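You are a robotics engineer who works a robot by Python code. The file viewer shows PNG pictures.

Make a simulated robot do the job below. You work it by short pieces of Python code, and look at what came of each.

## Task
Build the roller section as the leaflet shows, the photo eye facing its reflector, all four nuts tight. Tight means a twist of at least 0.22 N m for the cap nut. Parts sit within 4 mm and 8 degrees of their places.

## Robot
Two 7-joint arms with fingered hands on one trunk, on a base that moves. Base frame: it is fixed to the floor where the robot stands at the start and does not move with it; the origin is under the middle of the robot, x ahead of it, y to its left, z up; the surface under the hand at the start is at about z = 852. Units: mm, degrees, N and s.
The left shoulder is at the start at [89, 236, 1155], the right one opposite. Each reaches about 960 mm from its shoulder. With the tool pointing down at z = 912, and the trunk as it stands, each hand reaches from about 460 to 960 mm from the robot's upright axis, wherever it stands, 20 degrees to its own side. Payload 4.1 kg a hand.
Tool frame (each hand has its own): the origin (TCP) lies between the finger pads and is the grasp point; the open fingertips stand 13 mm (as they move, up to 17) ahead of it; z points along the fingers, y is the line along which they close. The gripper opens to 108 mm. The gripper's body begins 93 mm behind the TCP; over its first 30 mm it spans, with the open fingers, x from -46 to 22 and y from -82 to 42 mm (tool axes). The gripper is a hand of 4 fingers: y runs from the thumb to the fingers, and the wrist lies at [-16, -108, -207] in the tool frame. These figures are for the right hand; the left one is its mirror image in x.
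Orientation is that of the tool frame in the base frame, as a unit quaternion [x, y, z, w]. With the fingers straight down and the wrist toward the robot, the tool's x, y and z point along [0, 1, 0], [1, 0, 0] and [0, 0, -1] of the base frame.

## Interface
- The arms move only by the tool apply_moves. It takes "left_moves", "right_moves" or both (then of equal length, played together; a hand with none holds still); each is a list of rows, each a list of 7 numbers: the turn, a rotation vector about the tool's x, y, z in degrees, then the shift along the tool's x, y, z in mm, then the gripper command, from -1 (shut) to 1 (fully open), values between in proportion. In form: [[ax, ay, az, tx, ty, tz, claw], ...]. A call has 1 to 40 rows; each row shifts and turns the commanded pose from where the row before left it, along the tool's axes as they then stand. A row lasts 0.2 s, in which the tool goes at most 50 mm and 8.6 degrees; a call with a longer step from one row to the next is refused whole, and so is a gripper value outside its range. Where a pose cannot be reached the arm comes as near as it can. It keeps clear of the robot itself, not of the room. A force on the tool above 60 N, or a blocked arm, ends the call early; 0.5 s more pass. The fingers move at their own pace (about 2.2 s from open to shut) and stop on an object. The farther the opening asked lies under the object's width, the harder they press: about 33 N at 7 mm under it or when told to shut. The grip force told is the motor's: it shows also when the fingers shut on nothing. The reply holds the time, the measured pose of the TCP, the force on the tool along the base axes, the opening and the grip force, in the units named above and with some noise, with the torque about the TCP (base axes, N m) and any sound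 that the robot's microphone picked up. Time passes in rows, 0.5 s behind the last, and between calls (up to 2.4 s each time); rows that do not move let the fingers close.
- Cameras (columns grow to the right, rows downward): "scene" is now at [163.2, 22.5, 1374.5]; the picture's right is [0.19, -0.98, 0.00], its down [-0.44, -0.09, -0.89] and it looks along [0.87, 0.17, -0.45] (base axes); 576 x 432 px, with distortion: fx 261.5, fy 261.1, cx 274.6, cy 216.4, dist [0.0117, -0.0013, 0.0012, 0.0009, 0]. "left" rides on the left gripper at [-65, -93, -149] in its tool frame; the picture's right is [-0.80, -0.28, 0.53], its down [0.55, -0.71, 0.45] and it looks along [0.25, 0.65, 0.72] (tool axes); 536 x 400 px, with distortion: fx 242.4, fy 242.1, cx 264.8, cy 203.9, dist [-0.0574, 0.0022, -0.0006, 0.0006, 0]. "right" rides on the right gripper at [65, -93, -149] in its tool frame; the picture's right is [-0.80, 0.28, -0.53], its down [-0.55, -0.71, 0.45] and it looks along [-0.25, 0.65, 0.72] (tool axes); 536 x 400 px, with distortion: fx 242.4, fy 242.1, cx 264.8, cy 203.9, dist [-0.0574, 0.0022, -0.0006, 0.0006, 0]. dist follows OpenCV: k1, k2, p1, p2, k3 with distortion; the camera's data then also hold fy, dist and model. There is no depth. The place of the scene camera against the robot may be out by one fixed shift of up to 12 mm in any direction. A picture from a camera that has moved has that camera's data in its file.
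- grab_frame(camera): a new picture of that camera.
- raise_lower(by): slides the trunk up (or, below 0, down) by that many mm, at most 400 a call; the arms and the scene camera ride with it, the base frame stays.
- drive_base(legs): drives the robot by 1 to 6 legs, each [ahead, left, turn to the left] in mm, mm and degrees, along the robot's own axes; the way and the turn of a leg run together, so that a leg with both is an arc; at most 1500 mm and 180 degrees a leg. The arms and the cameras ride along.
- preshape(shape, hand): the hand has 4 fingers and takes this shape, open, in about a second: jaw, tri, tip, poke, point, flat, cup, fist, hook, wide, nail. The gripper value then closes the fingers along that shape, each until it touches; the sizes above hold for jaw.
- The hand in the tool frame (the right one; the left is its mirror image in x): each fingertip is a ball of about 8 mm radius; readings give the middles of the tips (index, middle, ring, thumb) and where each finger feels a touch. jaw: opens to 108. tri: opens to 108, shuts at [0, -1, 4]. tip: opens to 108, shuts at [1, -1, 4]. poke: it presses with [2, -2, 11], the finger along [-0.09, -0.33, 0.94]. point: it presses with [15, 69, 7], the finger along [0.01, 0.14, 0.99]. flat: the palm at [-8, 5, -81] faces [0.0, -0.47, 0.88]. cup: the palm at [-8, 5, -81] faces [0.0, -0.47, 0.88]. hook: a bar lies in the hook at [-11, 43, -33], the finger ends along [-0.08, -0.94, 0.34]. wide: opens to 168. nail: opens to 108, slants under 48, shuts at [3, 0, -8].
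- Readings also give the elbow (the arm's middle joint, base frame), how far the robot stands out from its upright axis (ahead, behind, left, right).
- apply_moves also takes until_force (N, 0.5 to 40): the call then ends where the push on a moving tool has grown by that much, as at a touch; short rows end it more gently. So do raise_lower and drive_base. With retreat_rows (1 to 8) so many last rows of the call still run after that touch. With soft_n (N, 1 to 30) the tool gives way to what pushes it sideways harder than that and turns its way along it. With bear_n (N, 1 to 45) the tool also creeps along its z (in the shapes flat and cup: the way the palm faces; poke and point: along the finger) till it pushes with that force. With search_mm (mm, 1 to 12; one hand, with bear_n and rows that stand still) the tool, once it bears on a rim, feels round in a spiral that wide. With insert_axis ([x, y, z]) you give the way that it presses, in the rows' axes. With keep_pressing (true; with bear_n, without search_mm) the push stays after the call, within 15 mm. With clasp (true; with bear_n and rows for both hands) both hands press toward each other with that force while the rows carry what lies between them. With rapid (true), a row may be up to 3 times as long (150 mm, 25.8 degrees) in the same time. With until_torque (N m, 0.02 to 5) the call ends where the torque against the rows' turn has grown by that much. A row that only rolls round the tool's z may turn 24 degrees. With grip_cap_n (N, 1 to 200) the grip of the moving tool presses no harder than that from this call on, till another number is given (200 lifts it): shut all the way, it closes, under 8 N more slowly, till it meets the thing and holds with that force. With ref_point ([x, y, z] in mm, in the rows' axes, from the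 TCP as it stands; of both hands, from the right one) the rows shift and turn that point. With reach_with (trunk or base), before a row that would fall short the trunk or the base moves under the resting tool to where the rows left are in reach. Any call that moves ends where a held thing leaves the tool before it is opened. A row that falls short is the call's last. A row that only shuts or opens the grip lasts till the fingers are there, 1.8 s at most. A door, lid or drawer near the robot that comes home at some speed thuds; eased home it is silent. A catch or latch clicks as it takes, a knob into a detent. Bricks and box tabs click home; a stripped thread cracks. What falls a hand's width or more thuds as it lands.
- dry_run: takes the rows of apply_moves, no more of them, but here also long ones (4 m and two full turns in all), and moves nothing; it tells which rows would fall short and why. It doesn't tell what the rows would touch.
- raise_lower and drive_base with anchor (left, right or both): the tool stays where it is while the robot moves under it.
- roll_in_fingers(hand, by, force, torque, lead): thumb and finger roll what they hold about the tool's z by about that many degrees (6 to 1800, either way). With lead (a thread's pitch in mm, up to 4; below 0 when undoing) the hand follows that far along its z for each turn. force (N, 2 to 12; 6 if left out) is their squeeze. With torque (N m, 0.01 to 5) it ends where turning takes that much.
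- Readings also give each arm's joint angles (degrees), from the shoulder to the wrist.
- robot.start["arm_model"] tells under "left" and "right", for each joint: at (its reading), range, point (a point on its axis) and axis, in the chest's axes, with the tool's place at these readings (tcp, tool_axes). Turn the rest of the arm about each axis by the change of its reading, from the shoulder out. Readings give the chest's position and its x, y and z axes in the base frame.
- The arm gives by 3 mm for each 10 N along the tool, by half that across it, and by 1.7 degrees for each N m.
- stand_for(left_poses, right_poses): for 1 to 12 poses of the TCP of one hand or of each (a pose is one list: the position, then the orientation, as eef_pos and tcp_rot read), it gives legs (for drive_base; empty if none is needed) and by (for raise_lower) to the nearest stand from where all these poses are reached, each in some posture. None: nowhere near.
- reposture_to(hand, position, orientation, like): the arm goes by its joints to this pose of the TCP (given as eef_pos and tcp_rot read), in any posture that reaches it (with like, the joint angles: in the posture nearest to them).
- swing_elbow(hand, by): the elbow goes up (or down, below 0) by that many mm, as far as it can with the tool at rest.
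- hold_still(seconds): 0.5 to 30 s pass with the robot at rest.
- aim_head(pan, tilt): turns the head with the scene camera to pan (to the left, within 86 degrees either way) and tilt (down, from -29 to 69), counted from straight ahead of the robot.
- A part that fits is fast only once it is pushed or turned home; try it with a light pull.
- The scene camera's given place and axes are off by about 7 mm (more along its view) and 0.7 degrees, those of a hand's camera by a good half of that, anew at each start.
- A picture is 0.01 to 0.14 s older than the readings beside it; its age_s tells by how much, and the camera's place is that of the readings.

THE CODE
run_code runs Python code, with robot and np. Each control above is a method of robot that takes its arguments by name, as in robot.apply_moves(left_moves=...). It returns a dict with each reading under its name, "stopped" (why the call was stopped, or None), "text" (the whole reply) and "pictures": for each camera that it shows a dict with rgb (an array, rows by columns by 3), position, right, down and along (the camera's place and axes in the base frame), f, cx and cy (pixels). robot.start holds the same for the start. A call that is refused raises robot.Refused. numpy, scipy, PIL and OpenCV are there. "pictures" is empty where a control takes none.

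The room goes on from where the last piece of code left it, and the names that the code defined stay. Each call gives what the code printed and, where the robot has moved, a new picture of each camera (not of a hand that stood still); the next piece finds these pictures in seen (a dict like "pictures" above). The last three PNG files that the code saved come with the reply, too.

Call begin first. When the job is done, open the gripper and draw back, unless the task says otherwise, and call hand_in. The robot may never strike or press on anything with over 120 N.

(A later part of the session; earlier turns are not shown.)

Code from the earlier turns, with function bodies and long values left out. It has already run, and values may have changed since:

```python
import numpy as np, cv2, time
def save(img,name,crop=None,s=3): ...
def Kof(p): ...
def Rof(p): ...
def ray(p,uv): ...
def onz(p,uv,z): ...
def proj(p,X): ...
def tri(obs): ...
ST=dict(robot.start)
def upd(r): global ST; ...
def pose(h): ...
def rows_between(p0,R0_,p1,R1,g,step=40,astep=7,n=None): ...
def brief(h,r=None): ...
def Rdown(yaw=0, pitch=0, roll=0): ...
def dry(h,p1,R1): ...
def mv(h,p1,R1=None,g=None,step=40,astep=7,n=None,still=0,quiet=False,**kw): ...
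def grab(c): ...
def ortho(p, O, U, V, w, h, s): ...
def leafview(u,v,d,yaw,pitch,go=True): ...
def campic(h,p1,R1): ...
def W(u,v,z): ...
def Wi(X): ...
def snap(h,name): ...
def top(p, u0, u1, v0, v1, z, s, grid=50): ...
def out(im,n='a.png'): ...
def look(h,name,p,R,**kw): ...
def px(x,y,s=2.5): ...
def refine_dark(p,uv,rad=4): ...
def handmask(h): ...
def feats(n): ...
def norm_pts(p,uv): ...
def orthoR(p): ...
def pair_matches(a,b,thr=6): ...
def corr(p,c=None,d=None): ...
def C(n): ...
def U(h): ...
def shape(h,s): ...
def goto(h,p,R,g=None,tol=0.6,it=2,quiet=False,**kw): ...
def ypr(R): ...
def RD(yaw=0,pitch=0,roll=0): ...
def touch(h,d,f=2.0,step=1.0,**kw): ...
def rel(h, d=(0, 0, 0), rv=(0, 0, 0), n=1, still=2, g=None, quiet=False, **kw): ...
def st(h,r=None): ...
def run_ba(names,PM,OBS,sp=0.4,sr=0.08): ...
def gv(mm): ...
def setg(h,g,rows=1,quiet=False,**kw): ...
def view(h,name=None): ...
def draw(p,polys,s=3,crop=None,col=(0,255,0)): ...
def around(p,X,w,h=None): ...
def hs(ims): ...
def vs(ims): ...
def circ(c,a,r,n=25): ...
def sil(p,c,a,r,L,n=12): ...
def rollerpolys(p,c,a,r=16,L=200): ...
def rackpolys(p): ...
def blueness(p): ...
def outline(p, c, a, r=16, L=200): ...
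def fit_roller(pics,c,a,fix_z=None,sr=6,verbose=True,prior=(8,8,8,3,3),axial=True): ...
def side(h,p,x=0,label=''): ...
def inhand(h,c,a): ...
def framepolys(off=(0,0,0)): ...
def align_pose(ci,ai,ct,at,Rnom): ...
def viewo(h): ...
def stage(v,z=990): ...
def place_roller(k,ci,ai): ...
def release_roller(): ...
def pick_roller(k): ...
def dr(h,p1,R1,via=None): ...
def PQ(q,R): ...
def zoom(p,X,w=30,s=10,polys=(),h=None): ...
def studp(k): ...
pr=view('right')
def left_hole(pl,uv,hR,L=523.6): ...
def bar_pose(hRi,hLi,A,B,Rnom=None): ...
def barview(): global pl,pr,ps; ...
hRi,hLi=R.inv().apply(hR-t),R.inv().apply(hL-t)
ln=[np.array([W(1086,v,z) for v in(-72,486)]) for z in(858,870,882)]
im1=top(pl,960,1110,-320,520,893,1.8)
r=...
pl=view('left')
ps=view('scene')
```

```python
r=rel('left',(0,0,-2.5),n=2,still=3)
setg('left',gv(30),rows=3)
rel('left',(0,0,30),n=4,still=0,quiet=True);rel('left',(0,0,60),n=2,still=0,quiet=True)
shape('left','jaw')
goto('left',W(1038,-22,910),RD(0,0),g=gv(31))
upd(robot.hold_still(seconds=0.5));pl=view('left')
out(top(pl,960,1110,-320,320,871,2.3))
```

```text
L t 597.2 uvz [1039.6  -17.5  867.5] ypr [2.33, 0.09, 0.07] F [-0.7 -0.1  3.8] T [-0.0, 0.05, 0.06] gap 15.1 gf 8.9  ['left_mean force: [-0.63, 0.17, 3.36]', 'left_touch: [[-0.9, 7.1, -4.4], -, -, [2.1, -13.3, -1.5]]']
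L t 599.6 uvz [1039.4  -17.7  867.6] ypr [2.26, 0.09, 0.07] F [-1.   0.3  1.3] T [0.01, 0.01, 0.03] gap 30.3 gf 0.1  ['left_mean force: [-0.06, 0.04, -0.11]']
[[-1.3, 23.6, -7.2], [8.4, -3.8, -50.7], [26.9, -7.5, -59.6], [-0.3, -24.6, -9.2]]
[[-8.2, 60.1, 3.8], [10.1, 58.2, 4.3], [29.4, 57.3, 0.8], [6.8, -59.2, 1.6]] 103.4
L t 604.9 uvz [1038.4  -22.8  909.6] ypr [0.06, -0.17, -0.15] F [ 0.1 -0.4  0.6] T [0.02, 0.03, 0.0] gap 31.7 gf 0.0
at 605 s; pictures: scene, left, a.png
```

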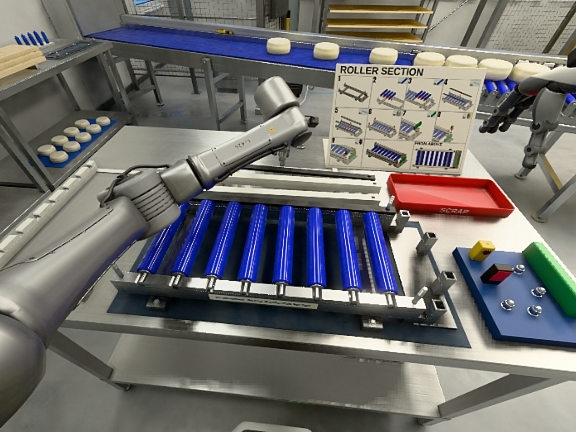

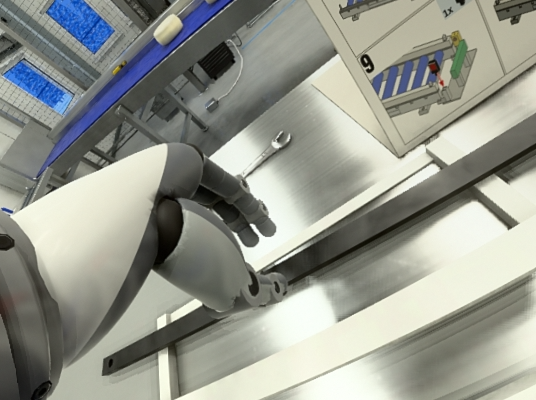

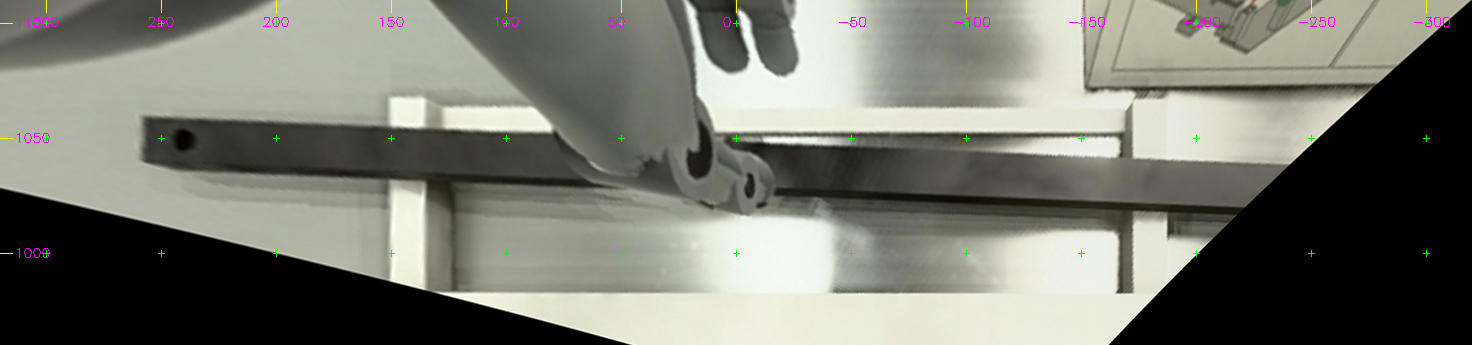

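```python
goto('left',W(1038.3,-25,890),RD(-2.8,0),quiet=True)
r=mv('left',W(1038.3,-25,869.5),RD(-2.8,0),step=2,quiet=True,until_force=2.5,still=1); st('left',r)
if not r['stopped']:
    r=setg('left',-1,rows=4,grip_cap_n=18)
    r=rel('left',(0,0,12),n=4,still=3)
    if not r['stopped']:
        r=rel('left',(-10,0,30),n=4,still=4); print(ST['left_fingertips'])
```

```text
L t 609.7 uvz [1036.8  -24.8  869.8] ypr [-2.38, 0.08, -0.09] F [ 0.2  0.1 -0.3] T [-0.01, 0.0, 0.04] gap 31.5 gf 0.1  
L t 612.0 uvz [1036.9  -24.8  870. ] ypr [-2.38, 0.08, -0.09] F [-0.3 -0.4  0.4] T [0.01, 0.05, 0.0] gap 13.6 gf 18.0  ['left_mean force: [0.07, 0.06, 0.01]', 'left_touch: [[-10.0, 7.7, 4.4], [9.1, 7.8, 4.7], [27.5, 7.6, 0.0], [1.3, -11.6, 3.5]]']
[[-9.1, 13.6, 3.8], [8.7, 13.2, 3.8], [28.4, 12.2, 0.1], [-0.4, -17.6, 2.7]]
L t 613.9 uvz [1036.9  -26.7  882.7] ypr [-2.38, 0.08, -0.09] F [ 0.6 -0.3 -1.8] T [-0.03, -0.02, 0.05] gap 12.5 gf 18.3  ['left_mean force: [-0.14, 0.06, -1.6]', 'left_touch: [[-8.5, 8.5, 5.3], [9.3, 7.9, 4.4], [27.7, 6.9, -0.5], [1.1, -11.1, 3.1]]']
L t 616.0 uvz [1027.3  -24.5  912.1] ypr [-2.38, -0.41, -0.06] F [-0.1 -0.2 -1.6] T [-0.06, -0.0, 0.03] gap 12.4 gf 18.4  ['left_mean force: [-0.01, -0.25, -1.38]', 'left_touch: [[-9.2, 7.9, 5.3], [9.5, 8.8, 3.8], [27.8, 7.6, -0.3], [0.1, -12.4, 3.4]]']
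[[-9.4, 12.4, 5.2], [9.5, 13.6, 4.9], [28.4, 12.2, 0.1], [-0.4, -17.6, 2.7]]
at 616 s; pictures: scene, left
```

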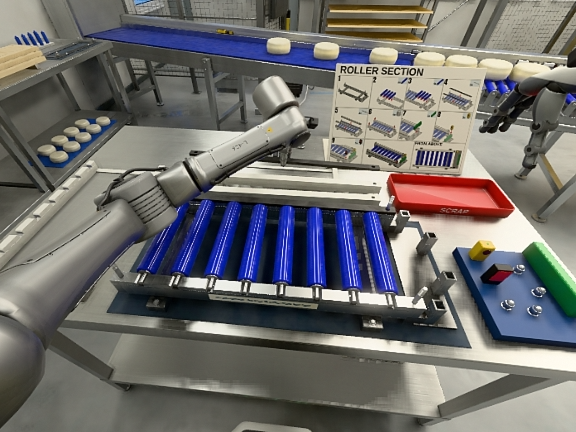

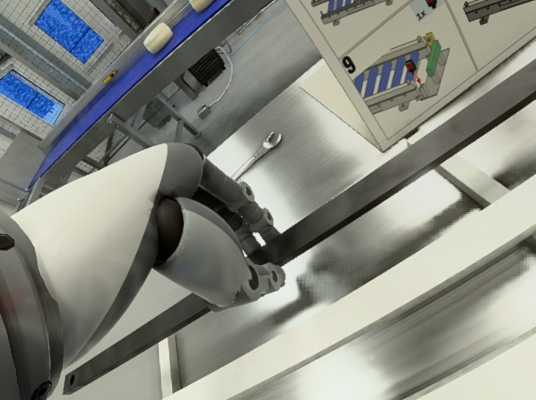

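```python
rel('left',(-30,0,90),n=6,still=0,quiet=True)
r=mv('left',W(860,-21,1005),RD(-1.7,0),step=20,quiet=True,still=1); st('left',r)
r=upd(robot.drive_base(legs=[[-200,0,0]])); print(r['stopped'],Wi([*ST['robot x, y, heading'][:2],0]),ST['robot x, y, heading']); st('left',r); st('right')
dr('left',W(599,-21,922),RD(-1.7),via=W(599,-21,1000)); dr('right',W(625,-400,975),RD(0))
```

```text
L t 619.8 uvz [ 862.2  -19.8 1005.2] ypr [-1.89, 0.16, -0.01] F [ 0.5  0.1 -1.3] T [-0.02, -0.02, -0.02] gap 12.7 gf 18.4  ['left_touch: [[-7.8, 8.9, 4.1], [9.1, 8.4, 4.2], [27.1, 6.5, -0.2], [1.3, -11.9, 3.1]]']
None [ 23.5 -63.    0. ] [32.8, -58.7, 8.9]
L t 622.0 uvz [ 663.9  -19.3 1005.7] ypr [-1.89, 0.08, -0.09] F [-0.4  0.4 -1.5] T [0.02, 0.02, 0.0] gap 11.9 gf 18.0  ['left_touch: [[-8.7, 8.1, 5.3], [10.5, 7.2, 3.5], [27.4, 7.6, 0.0], [0.3, -11.9, 3.0]]']
R t 622.0 uvz [ 635.8 -432.7 1099.7] ypr [0.06, -0.07, 0.09] F [ 0.5 -0.5 -0.1] T [0.0, 0.02, 0.01] gap 105.9 gf 0.0  
left [599. -21. 922.] every row is in reach
right [ 625. -400.  975.] every row is in reach
at 622 s; pictures: scene, right, left
```

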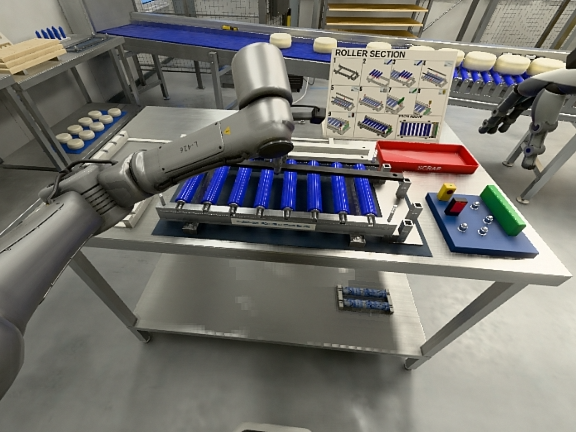

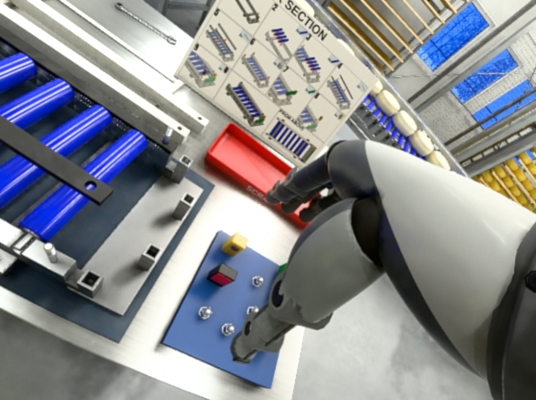

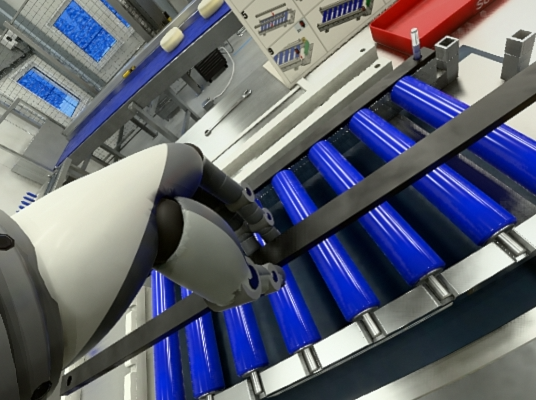

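```python
goto('left',W(600,-21.5,988),RD(-1.7,0,0.3),step=20)
goto('right',W(625,-400,978),RD(0,0),it=1)
sR=W(599.8,-277.9,961.3); sL=W(599.3,245.2,960.5)
def barview():
    global pr,pl,ps
    upd(robot.hold_still(seconds=0.5))
    pr=view('right');pl=view('left');ps=view('scene'); t,R=pose('left')
    a,b=t+R.apply(hRi),t+R.apply(hLi); print('pred R',Wi(a),'L',Wi(b))
    po=[circ(sR,[0,0,1],2.8),circ(sL,[0,0,1],2.8),circ(sL-[0,0,45],[0,0,1],4),circ(sR-[0,0,45],[0,0,1],4),[a],[b]]
    out(hs([zoom(pr,sR+[0,0,8],32,9,po),zoom(pl,sL+[0,0,-10],40,7,po),zoom(ps,sR+[0,0,5],14,16,po,h=18)]))
barview()
```

```text
L t 625.3 uvz [598.6 -22.2 987.7] ypr [-1.41, 0.1, 0.24] F [-0.1 -0.3 -1.2] T [0.03, -0.01, -0.02] gap 12.2 gf 17.8  ['left_touch: [[-9.3, 7.7, 4.9], [10.4, 8.1, 3.6], [28.0, 7.3, -0.5], [1.2, -12.0, 3.5]]']
R t 628.4 uvz [ 624.7 -400.8  978.7] ypr [0.06, 0.09, 0.07] F [-0.1 -1.   0. ] T [-0.01, -0.01, 0.01] gap 105.9 gf 0.0  
pred R [ 601.1 -277.7  985.1] L [596.5 245.8 995.2]
at 629 s; pictures: scene, right, left, a.png
```

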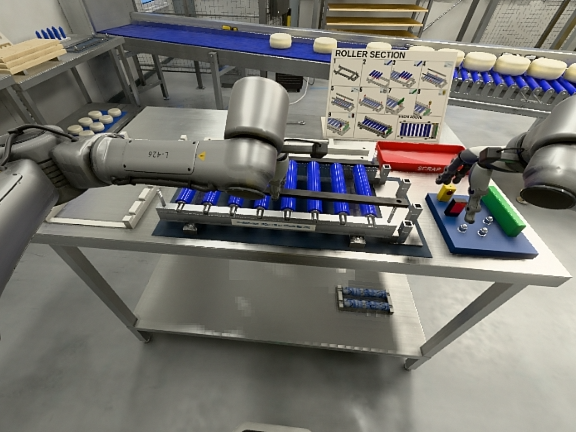

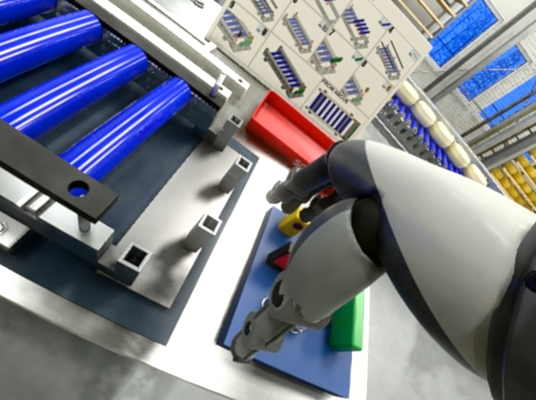

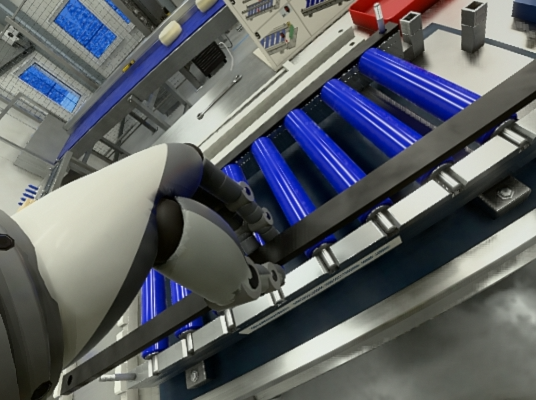

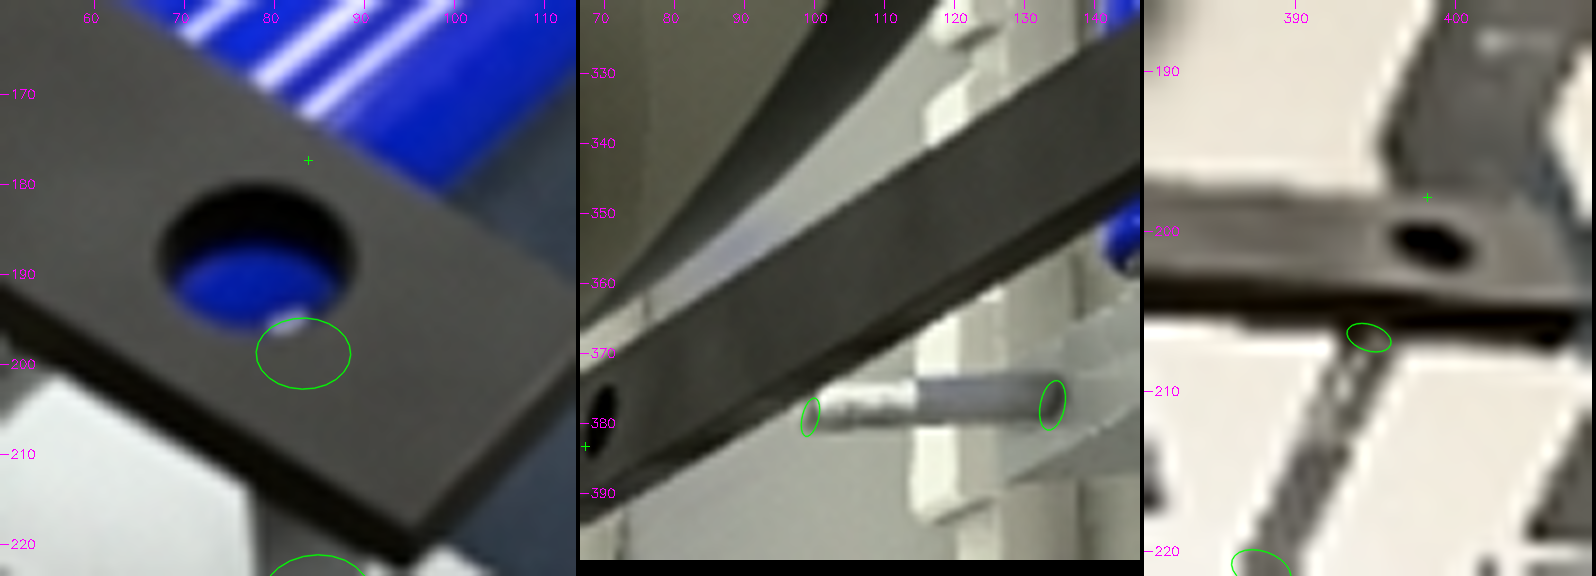

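```python
def upd_bar(uvR,uvS,uvL):
    global hRi,hLi
    hR,e=tri([(pr,uvR),(ps,uvS)]);t,R=pose('left'); hL=left_hole(pl,uvL,hR);print('R',Wi(hR),np.round(e,2),'L',Wi(hL))
    hRi,hLi=R.inv().apply(hR-t),R.inv().apply(hL-t); print('in hand',hRi,hLi)
upd_bar((78,188.2),(398.5,201),(69.6,379.8))
sR=onz(pr,(82.6,198.0),961.3); sL=sL+W(1.2,0,0); print(Wi(sR))
p1,R1=bar_pose(hRi,hLi,sR+[0,0,11.5],sL+[0,0,22])
goto('left',p1,R1,tol=0.7,it=2)
barview()
```

```text
R [ 595.7 -278.4  981. ] [0.1 0. ] L [599.6 245.  993.5]
in hand [-256.2    3.4    5.7] [267.3  -5.5  -4.6]
[ 600.  -277.3  961.3]
L t 631.6 uvz [600.6 -21.5 977.6] ypr [-1.16, 0.17, 0.15] F [-0.1  0.1 -0.5] T [-0.03, 0.0, 0.02] gap 12.8 gf 18.1  ['left_touch: [[-9.3, 9.4, 4.7], [10.1, 8.8, 4.2], [26.9, 8.3, 0.3], [0.8, -11.7, 3.2]]']
pred R [ 598.8 -277.7  971.2] L [600.5 245.8 982.9]
at 632 s; pictures: scene, left, a.png
```

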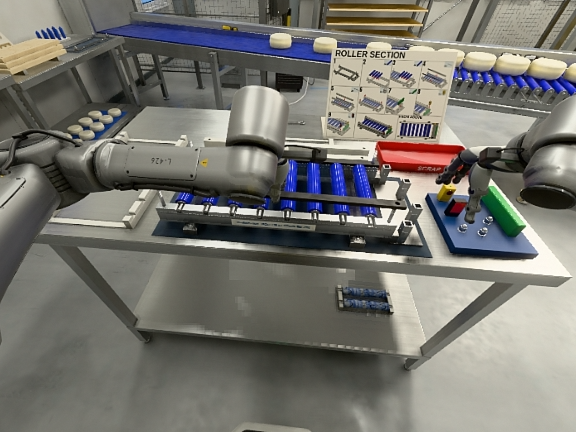

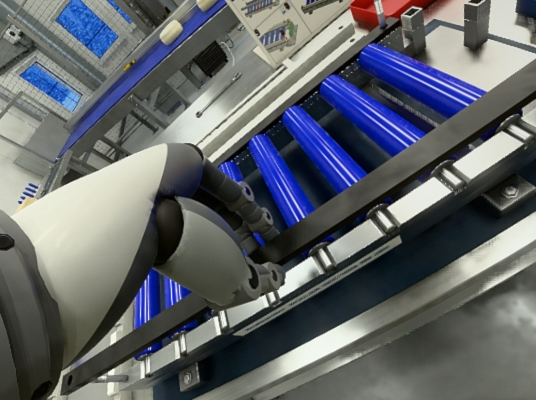

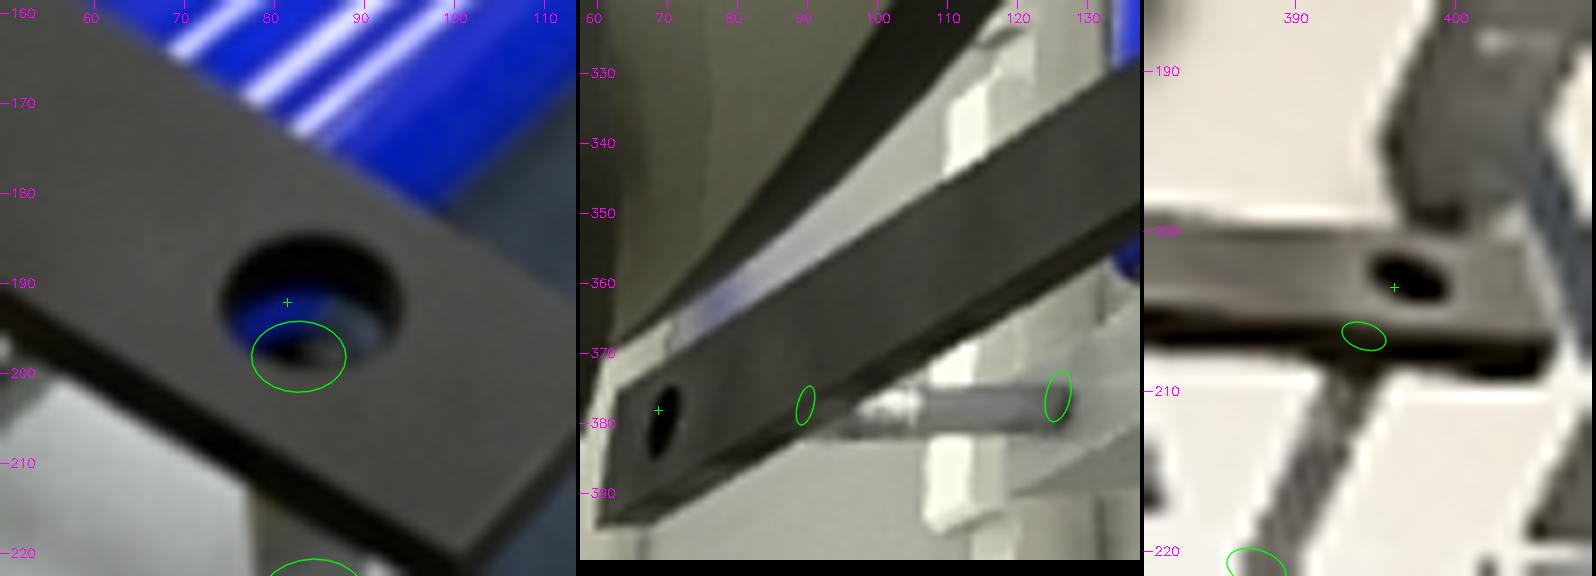

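```python
r=rel('left',(0,0.8,-11),n=7,still=2,until_force=4)
barview()
```

```text
L t 634.5 uvz [600.8 -19.6 966.8] ypr [-1.16, 0.17, 0.15] F [ 0.1 -0.5 -0.7] T [-0.05, -0.02, -0.01] gap 12.8 gf 17.8  ['left_mean force: [-0.15, 0.04, -1.72]', 'left_touch: [[-8.6, 8.6, 5.6], [8.8, 8.6, 4.2], [28.4, 7.6, -0.2], [-0.6, -11.7, 2.6]]']
pred R [ 599.1 -275.9  960.4] L [600.7 247.6 972.1]
at 635 s; pictures: scene, left, a.png
```

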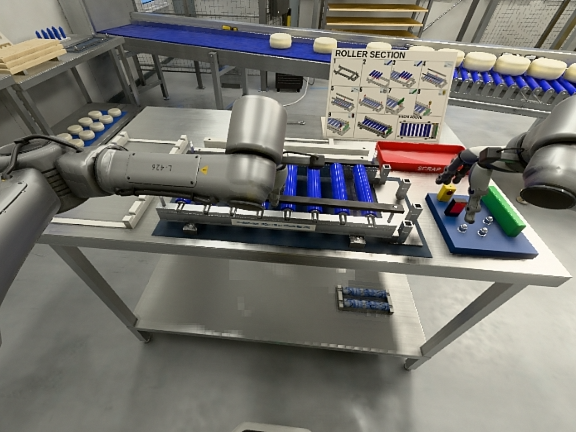

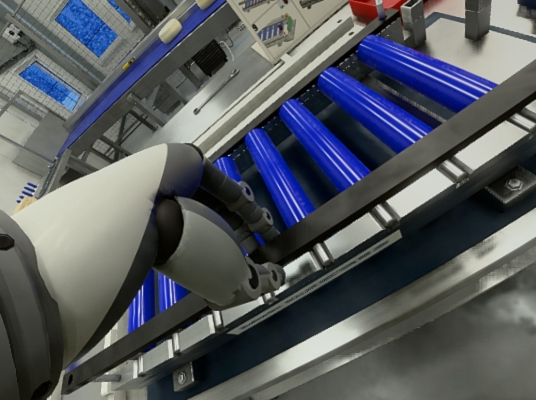

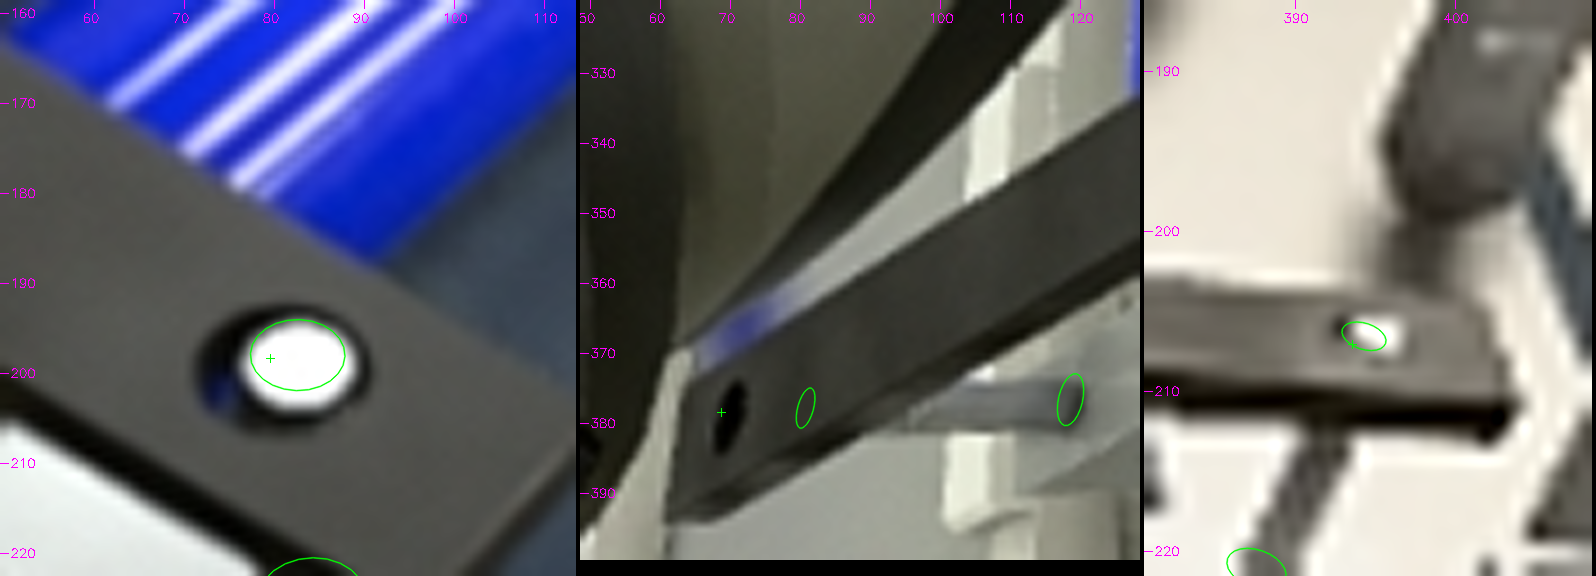

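```python
r=rel('left',(-0.2,-0.8,-12),n=8,still=2,until_force=4)
barview()
```

```text
L t 637.5 uvz [599.  -20.9 954.6] ypr [-1.16, 0.17, 0.15] F [-0.2  0.  -1.1] T [-0.05, -0.04, -0.02] gap 12.8 gf 18.4  ['left_mean force: [0.07, 0.06, -1.13]', 'left_touch: [[-10.3, 9.2, 4.7], [9.5, 8.4, 4.2], [27.5, 7.7, 0.4], [-0.4, -11.7, 2.8]]']
pred R [ 597.3 -277.1  948.2] L [598.9 246.3 959.9]
at 638 s; pictures: scene, left, a.png
```

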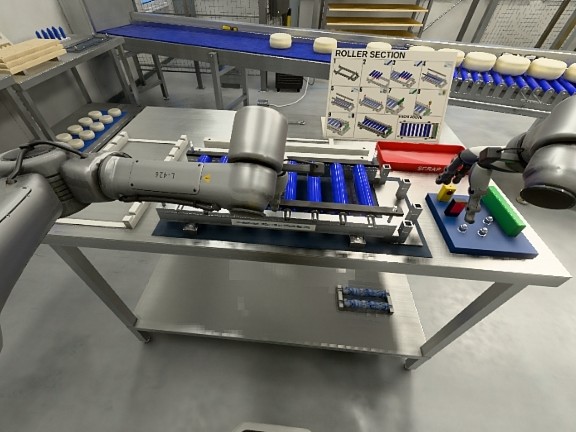

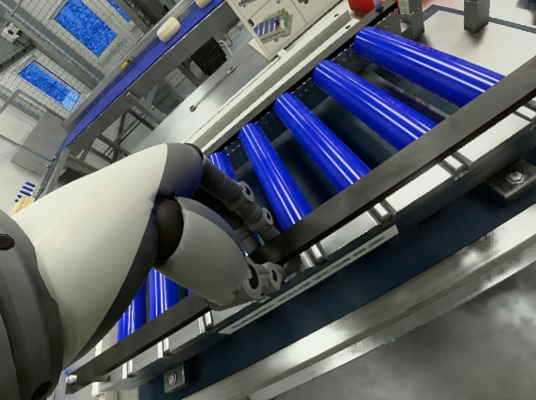

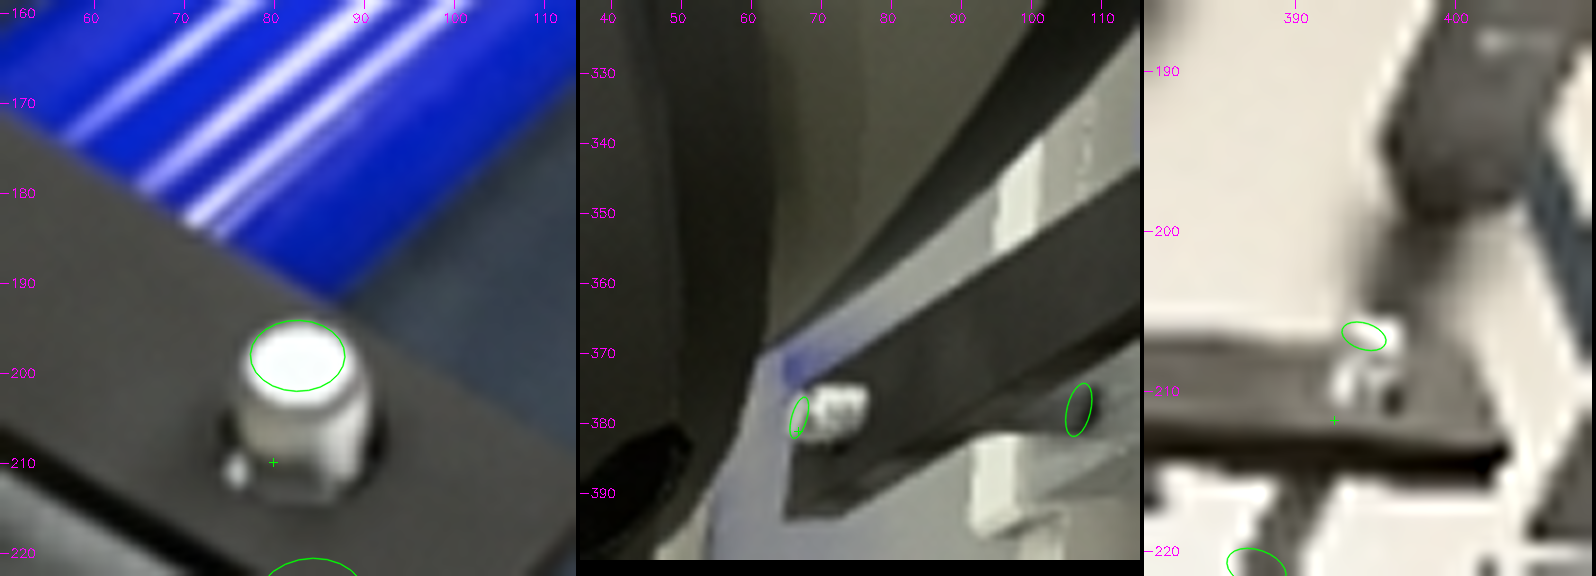

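```python
def creep(h,zmin,f=3,dz=3,xy=None):
    for i in range(30):
        p=U(h)
        if p[2]<=zmin: break
        d=[0,0,-min(dz,p[2]-zmin+0.5)]
        F=Wi(ST.get(h+'_mean force',[0,0,0]))
        if xy is not None: d[0],d[1]=np.clip(0.5*(np.array(xy)-p[:2]),-0.7,0.7)
        r=rel(h,d,n=2,still=2,quiet=True)
        F=Wi(ST[h+'_mean force']); print(U(h),F,end=' | ')
        if F[2]>f: break
    print(); st(h,r); return r
r=creep('left',921,xy=(600.2,-20.8))
barview()
```

```text
[601.4 -20.2 950.4] [ 0.   0.2 -1.5] | [599.6 -21.6 948.6] [ 0.2 -0.  -1.1] | [600.3 -20.6 946. ] [ 0.1 -0.3 -1.4] | [600.4 -21.6 942.3] [ 0.1  0.2 -1.2] | [600.  -22.2 939.2] [-0.1  0.1 -1.1] | [599.5 -19.6 937.1] [-0.2 -0.3 -1.3] | [600.8 -22.1 932.9] [-0.2  0.5  0.2] | [599.5 -20.8 933.8] [ 0.5 -2.7  5.6] | 
L t 648.4 uvz [599.5 -20.8 933.8] ypr [-1.32, 0.51, 0.29] F [ 1.  -3.1  5.5] T [0.16, -0.12, -0.07] gap 12.8 gf 18.1  ['left_mean force: [0.88, -2.55, 5.6]', 'left_touch: [[-8.5, 8.7, 5.2], [8.8, 8.2, 3.3], [31.0, 11.2, 6.1], [0.1, -12.2, 2.8]]']
pred R [ 597.  -276.9  926.5] L [600.1 246.5 940.2]
at 649 s; pictures: scene, left, a.png
```

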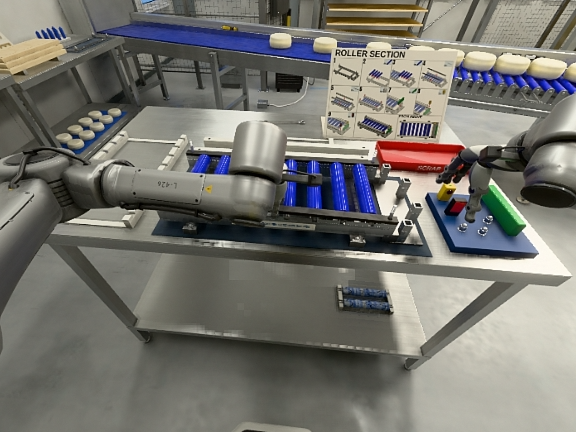

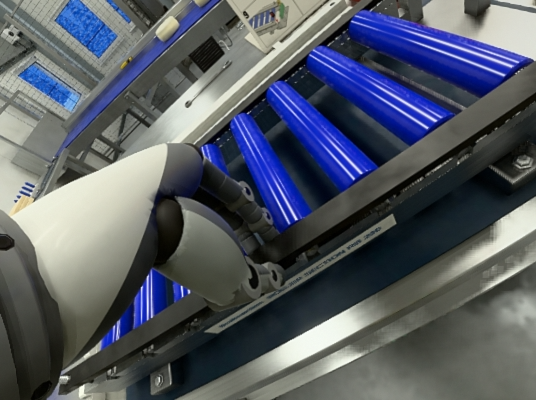

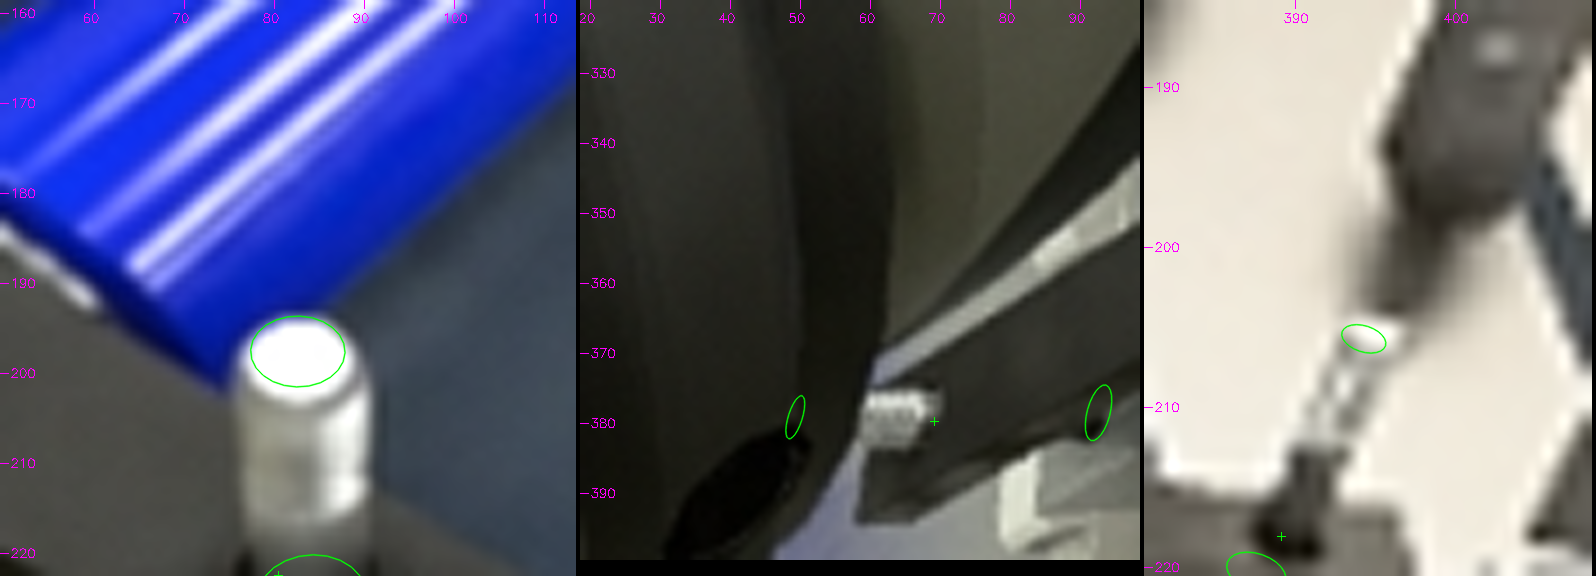

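```python
r=rel('left',(0,0,2.5),rv=(-1.6,0,0),n=3,still=2)
barview(); import shutil; shutil.copy('a.png','b.png')
setg('left',gv(32),rows=3)
rel('left',(0,0,30),n=4,still=0,quiet=True); rel('left',(0,0,50),n=2,still=0,quiet=True)
goto('left',W(680,330,1020),RD(0),quiet=True)
upd(robot.hold_still(seconds=0.5)); pl=view('left');pr=view('right');ps=view('scene')
out(vs([hs([zoom(pl,sL+[0,0,-30],60,5),zoom(pr,sR+[0,0,-30],60,5)]),draw(ps,[],5,(150,170,430,250))]))
```

```text
L t 650.4 uvz [600.6 -20.3 935.8] ypr [-0.99, 0.41, -1.16] F [ 0.4 -1.8  3.2] T [0.06, -0.09, -0.03] gap 12.1 gf 18.0  ['left_mean force: [0.22, -1.85, 2.84]', 'left_touch: [[-8.9, 9.0, 5.2], [8.6, 8.4, 3.9], [29.9, 10.3, 5.8], [0.2, -11.5, 3.0]]']
pred R [ 599.6 -276.4  935.3] L [599.8 247.2 935. ]
L t 653.1 uvz [600.5 -20.3 936. ] ypr [-0.99, 0.33, -1.08] F [0.3 0.2 0.3] T [-0.03, 0.01, 0.0] gap 33.4 gf 0.1  ['left_mean force: [0.07, -0.1, 0.19]']
[[-8.8, 24.0, 4.2], [10.6, 23.1, 4.3], [27.4, 23.9, -0.4], [2.2, -24.1, 4.2]]
at 659 s; pictures: scene, left, b.png, a.png
```

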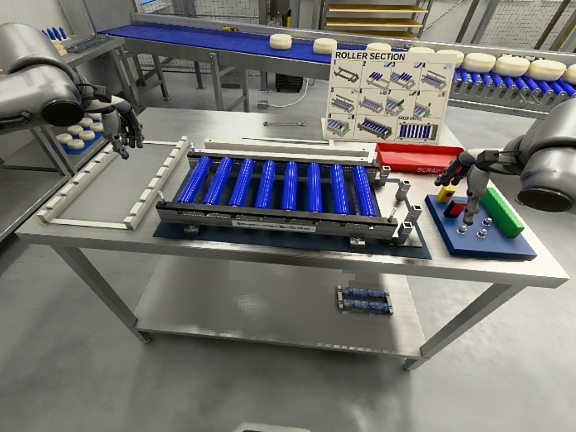

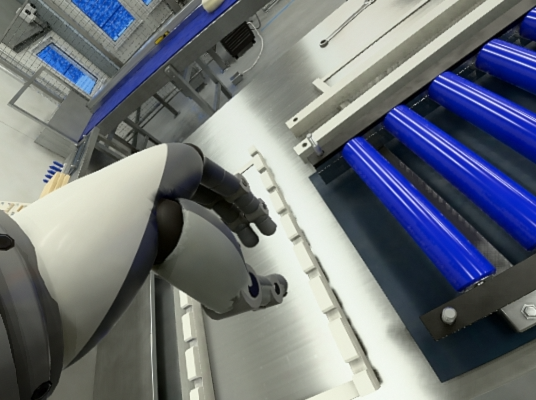

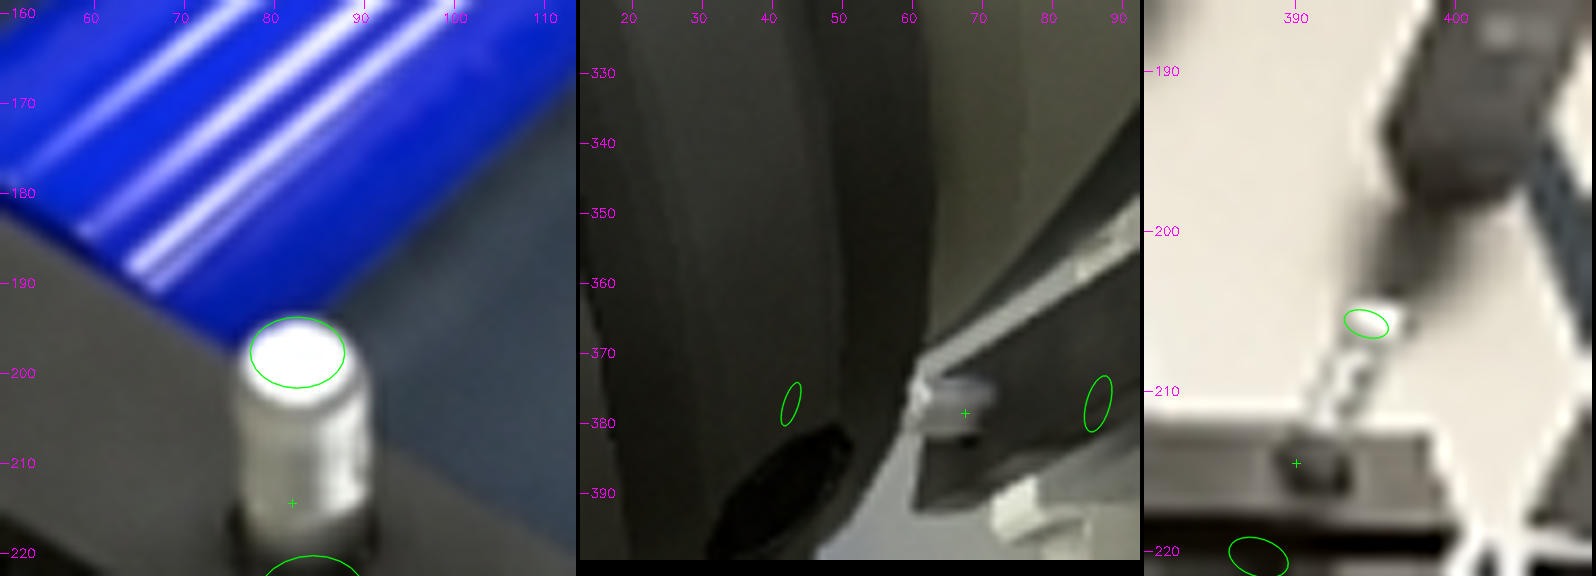

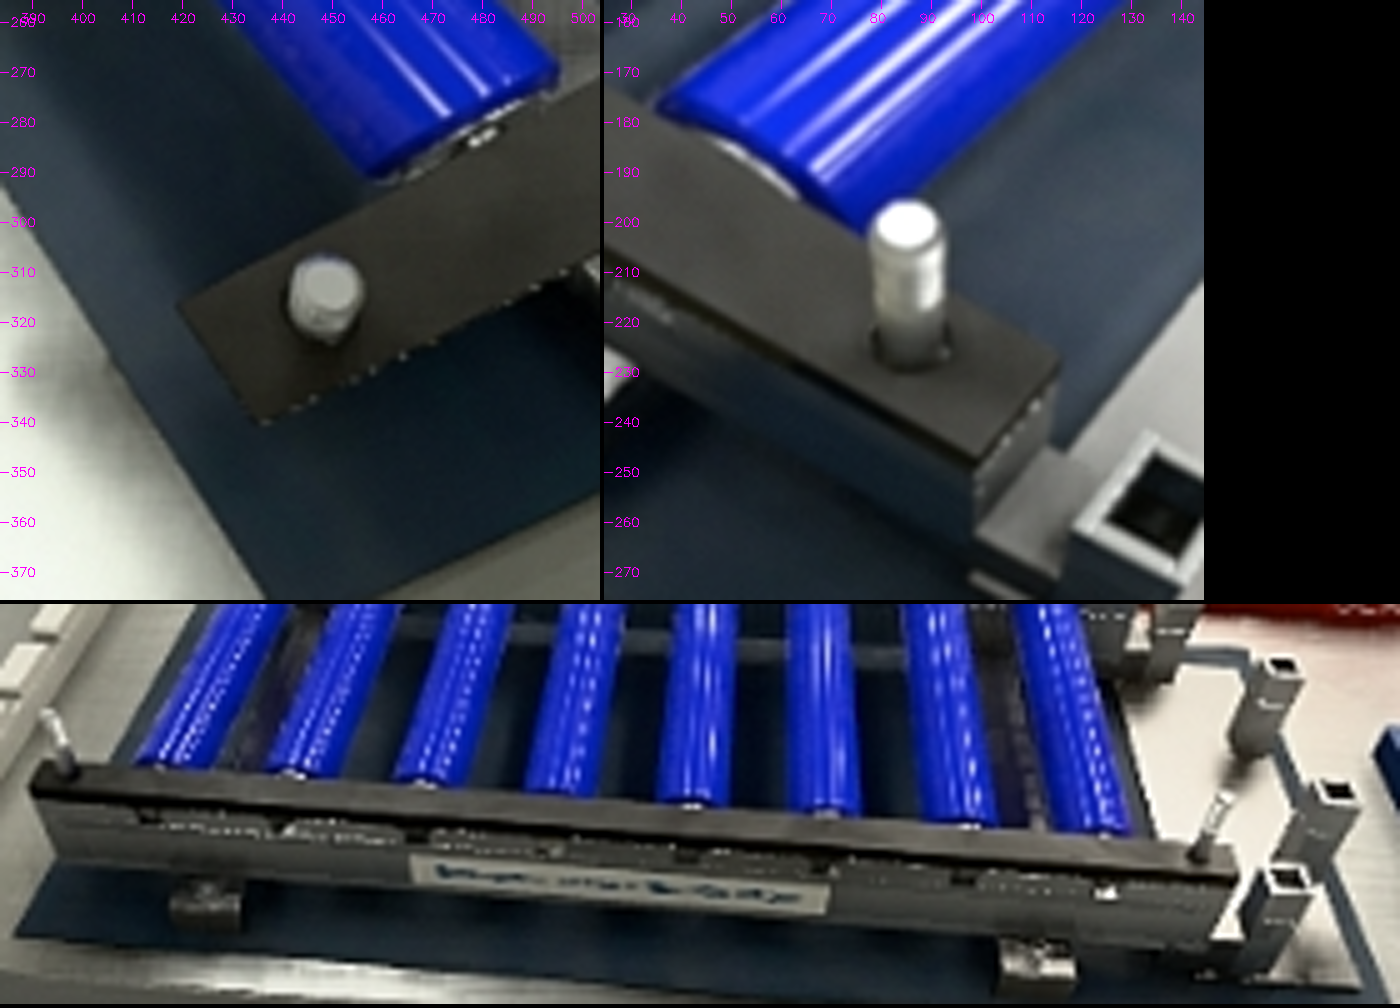

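```python
mv('right',W(625,-420,1060),RD(0,0),quiet=True)
dr('left',W(901,-8,885),RD(-1),via=W(880,-8,1020))
mv('left',W(880,-8,1020),RD(-1),g=gv(35),quiet=True)
goto('left',W(901,-8,925),RD(-1))
upd(robot.hold_still(seconds=0.5));pl=view('left')
out(top(pl,830,1000,-320,320,889,2.3))
```

```text
left [901.  -8. 885.] every row is in reach
L t 665.2 uvz [901.4  -6.8 923.3] ypr [-0.67, -0.08, 0.09] F [-0.3  0.1 -0.5] T [0.02, -0.01, -0.05] gap 35.8 gf 0.0
at 666 s; pictures: scene, right, left, a.png
```

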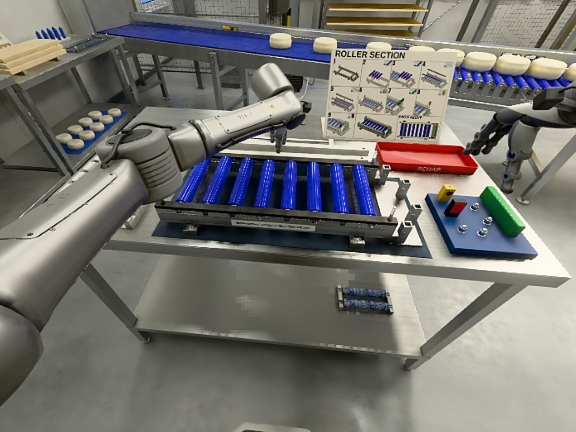

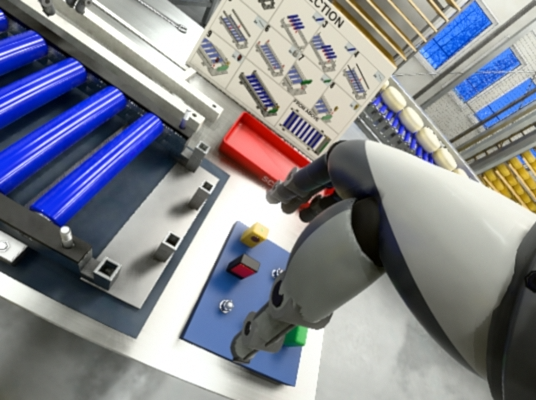

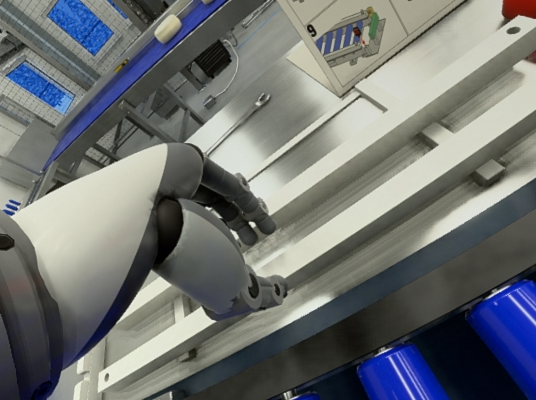

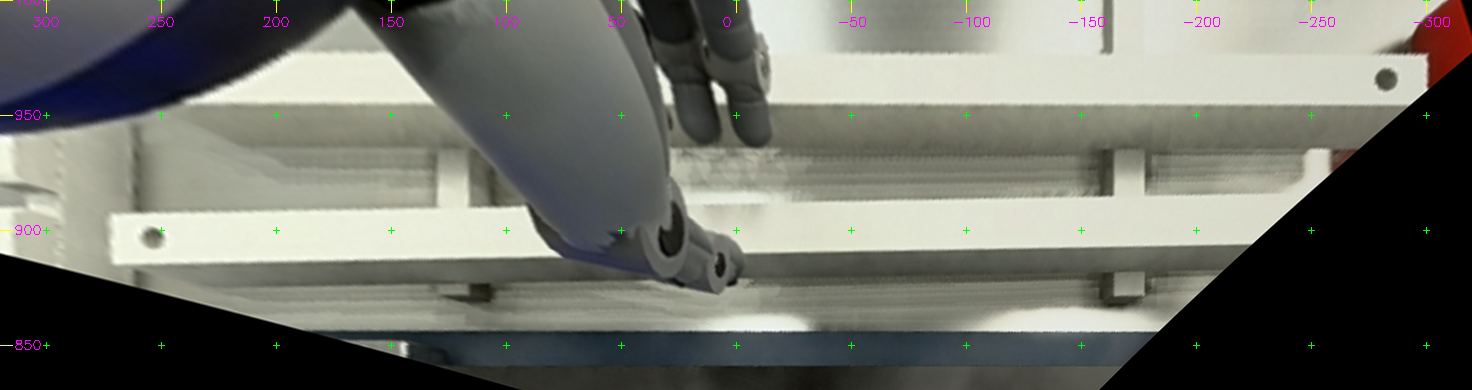

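```python
r=mv('left',W(901.3,-9.5,885),RD(-0.5,0),step=3,quiet=True,until_force=2.5,still=1); st('left',r)
if not r['stopped']:
    r=setg('left',-1,rows=4,grip_cap_n=24)
    r=rel('left',(0,0,12),n=4,still=4)
    if not r['stopped']:
        r=rel('left',(0,0,30),n=4,still=4); print(ST['left_fingertips'])
pl=view('left');out(draw(pl,[],6,(30,300,230,400)))
```

```text
L t 668.7 uvz [900.6  -9.7 884.4] ypr [-0.67, -0.08, 0.09] F [-0.2  0.1  0. ] T [0.01, -0.01, 0.02] gap 35.8 gf 0.0  
L t 670.6 uvz [900.3  -9.9 884.1] ypr [-0.67, -0.09, -0.08] F [-0.1 -0.2 -0.4] T [-0.03, 0.01, 0.05] gap 14.6 gf 23.8  ['left_mean force: [-0.01, 0.1, -0.17]', 'left_touch: [[-9.5, 11.5, 4.5], [9.2, 10.0, 4.2], [27.5, 8.3, -0.2], [1.3, -11.5, 3.8]]']
[[-8.9, 15.8, 4.4], [8.5, 15.7, 3.7], [26.9, 15.1, -0.2], [-0.7, -17.1, 2.2]]
L t 673.5 uvz [900.4  -8.5 896.6] ypr [-0.67, -0.09, -0.08] F [ 0.3 -0.5 -3. ] T [0.02, -0.03, 0.0] gap 14.0 gf 23.7  ['left_mean force: [-0.05, -0.05, -2.99]', 'left_touch: [[-9.1, 10.6, 4.1], [8.8, 10.3, 4.0], [26.8, 9.4, 0.0], [1.2, -12.2, 3.3]]']
L t 675.6 uvz [899.2  -8.1 927.7] ypr [-0.67, -0.09, -0.08] F [ 1.  -0.6 -2.2] T [-0.03, 0.05, -0.03] gap 14.4 gf 24.1  ['left_mean force: [-0.18, -0.03, -3.16]', 'left_touch: [[-9.8, 11.2, 3.5], [8.7, 10.5, 4.0], [27.8, 9.7, 0.0], [0.8, -12.0, 2.3]]']
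[[-8.4, 14.9, 3.8], [8.5, 15.7, 3.7], [26.9, 15.1, -0.2], [-0.7, -17.1, 2.2]]
at 676 s; pictures: scene, left, a.png
```

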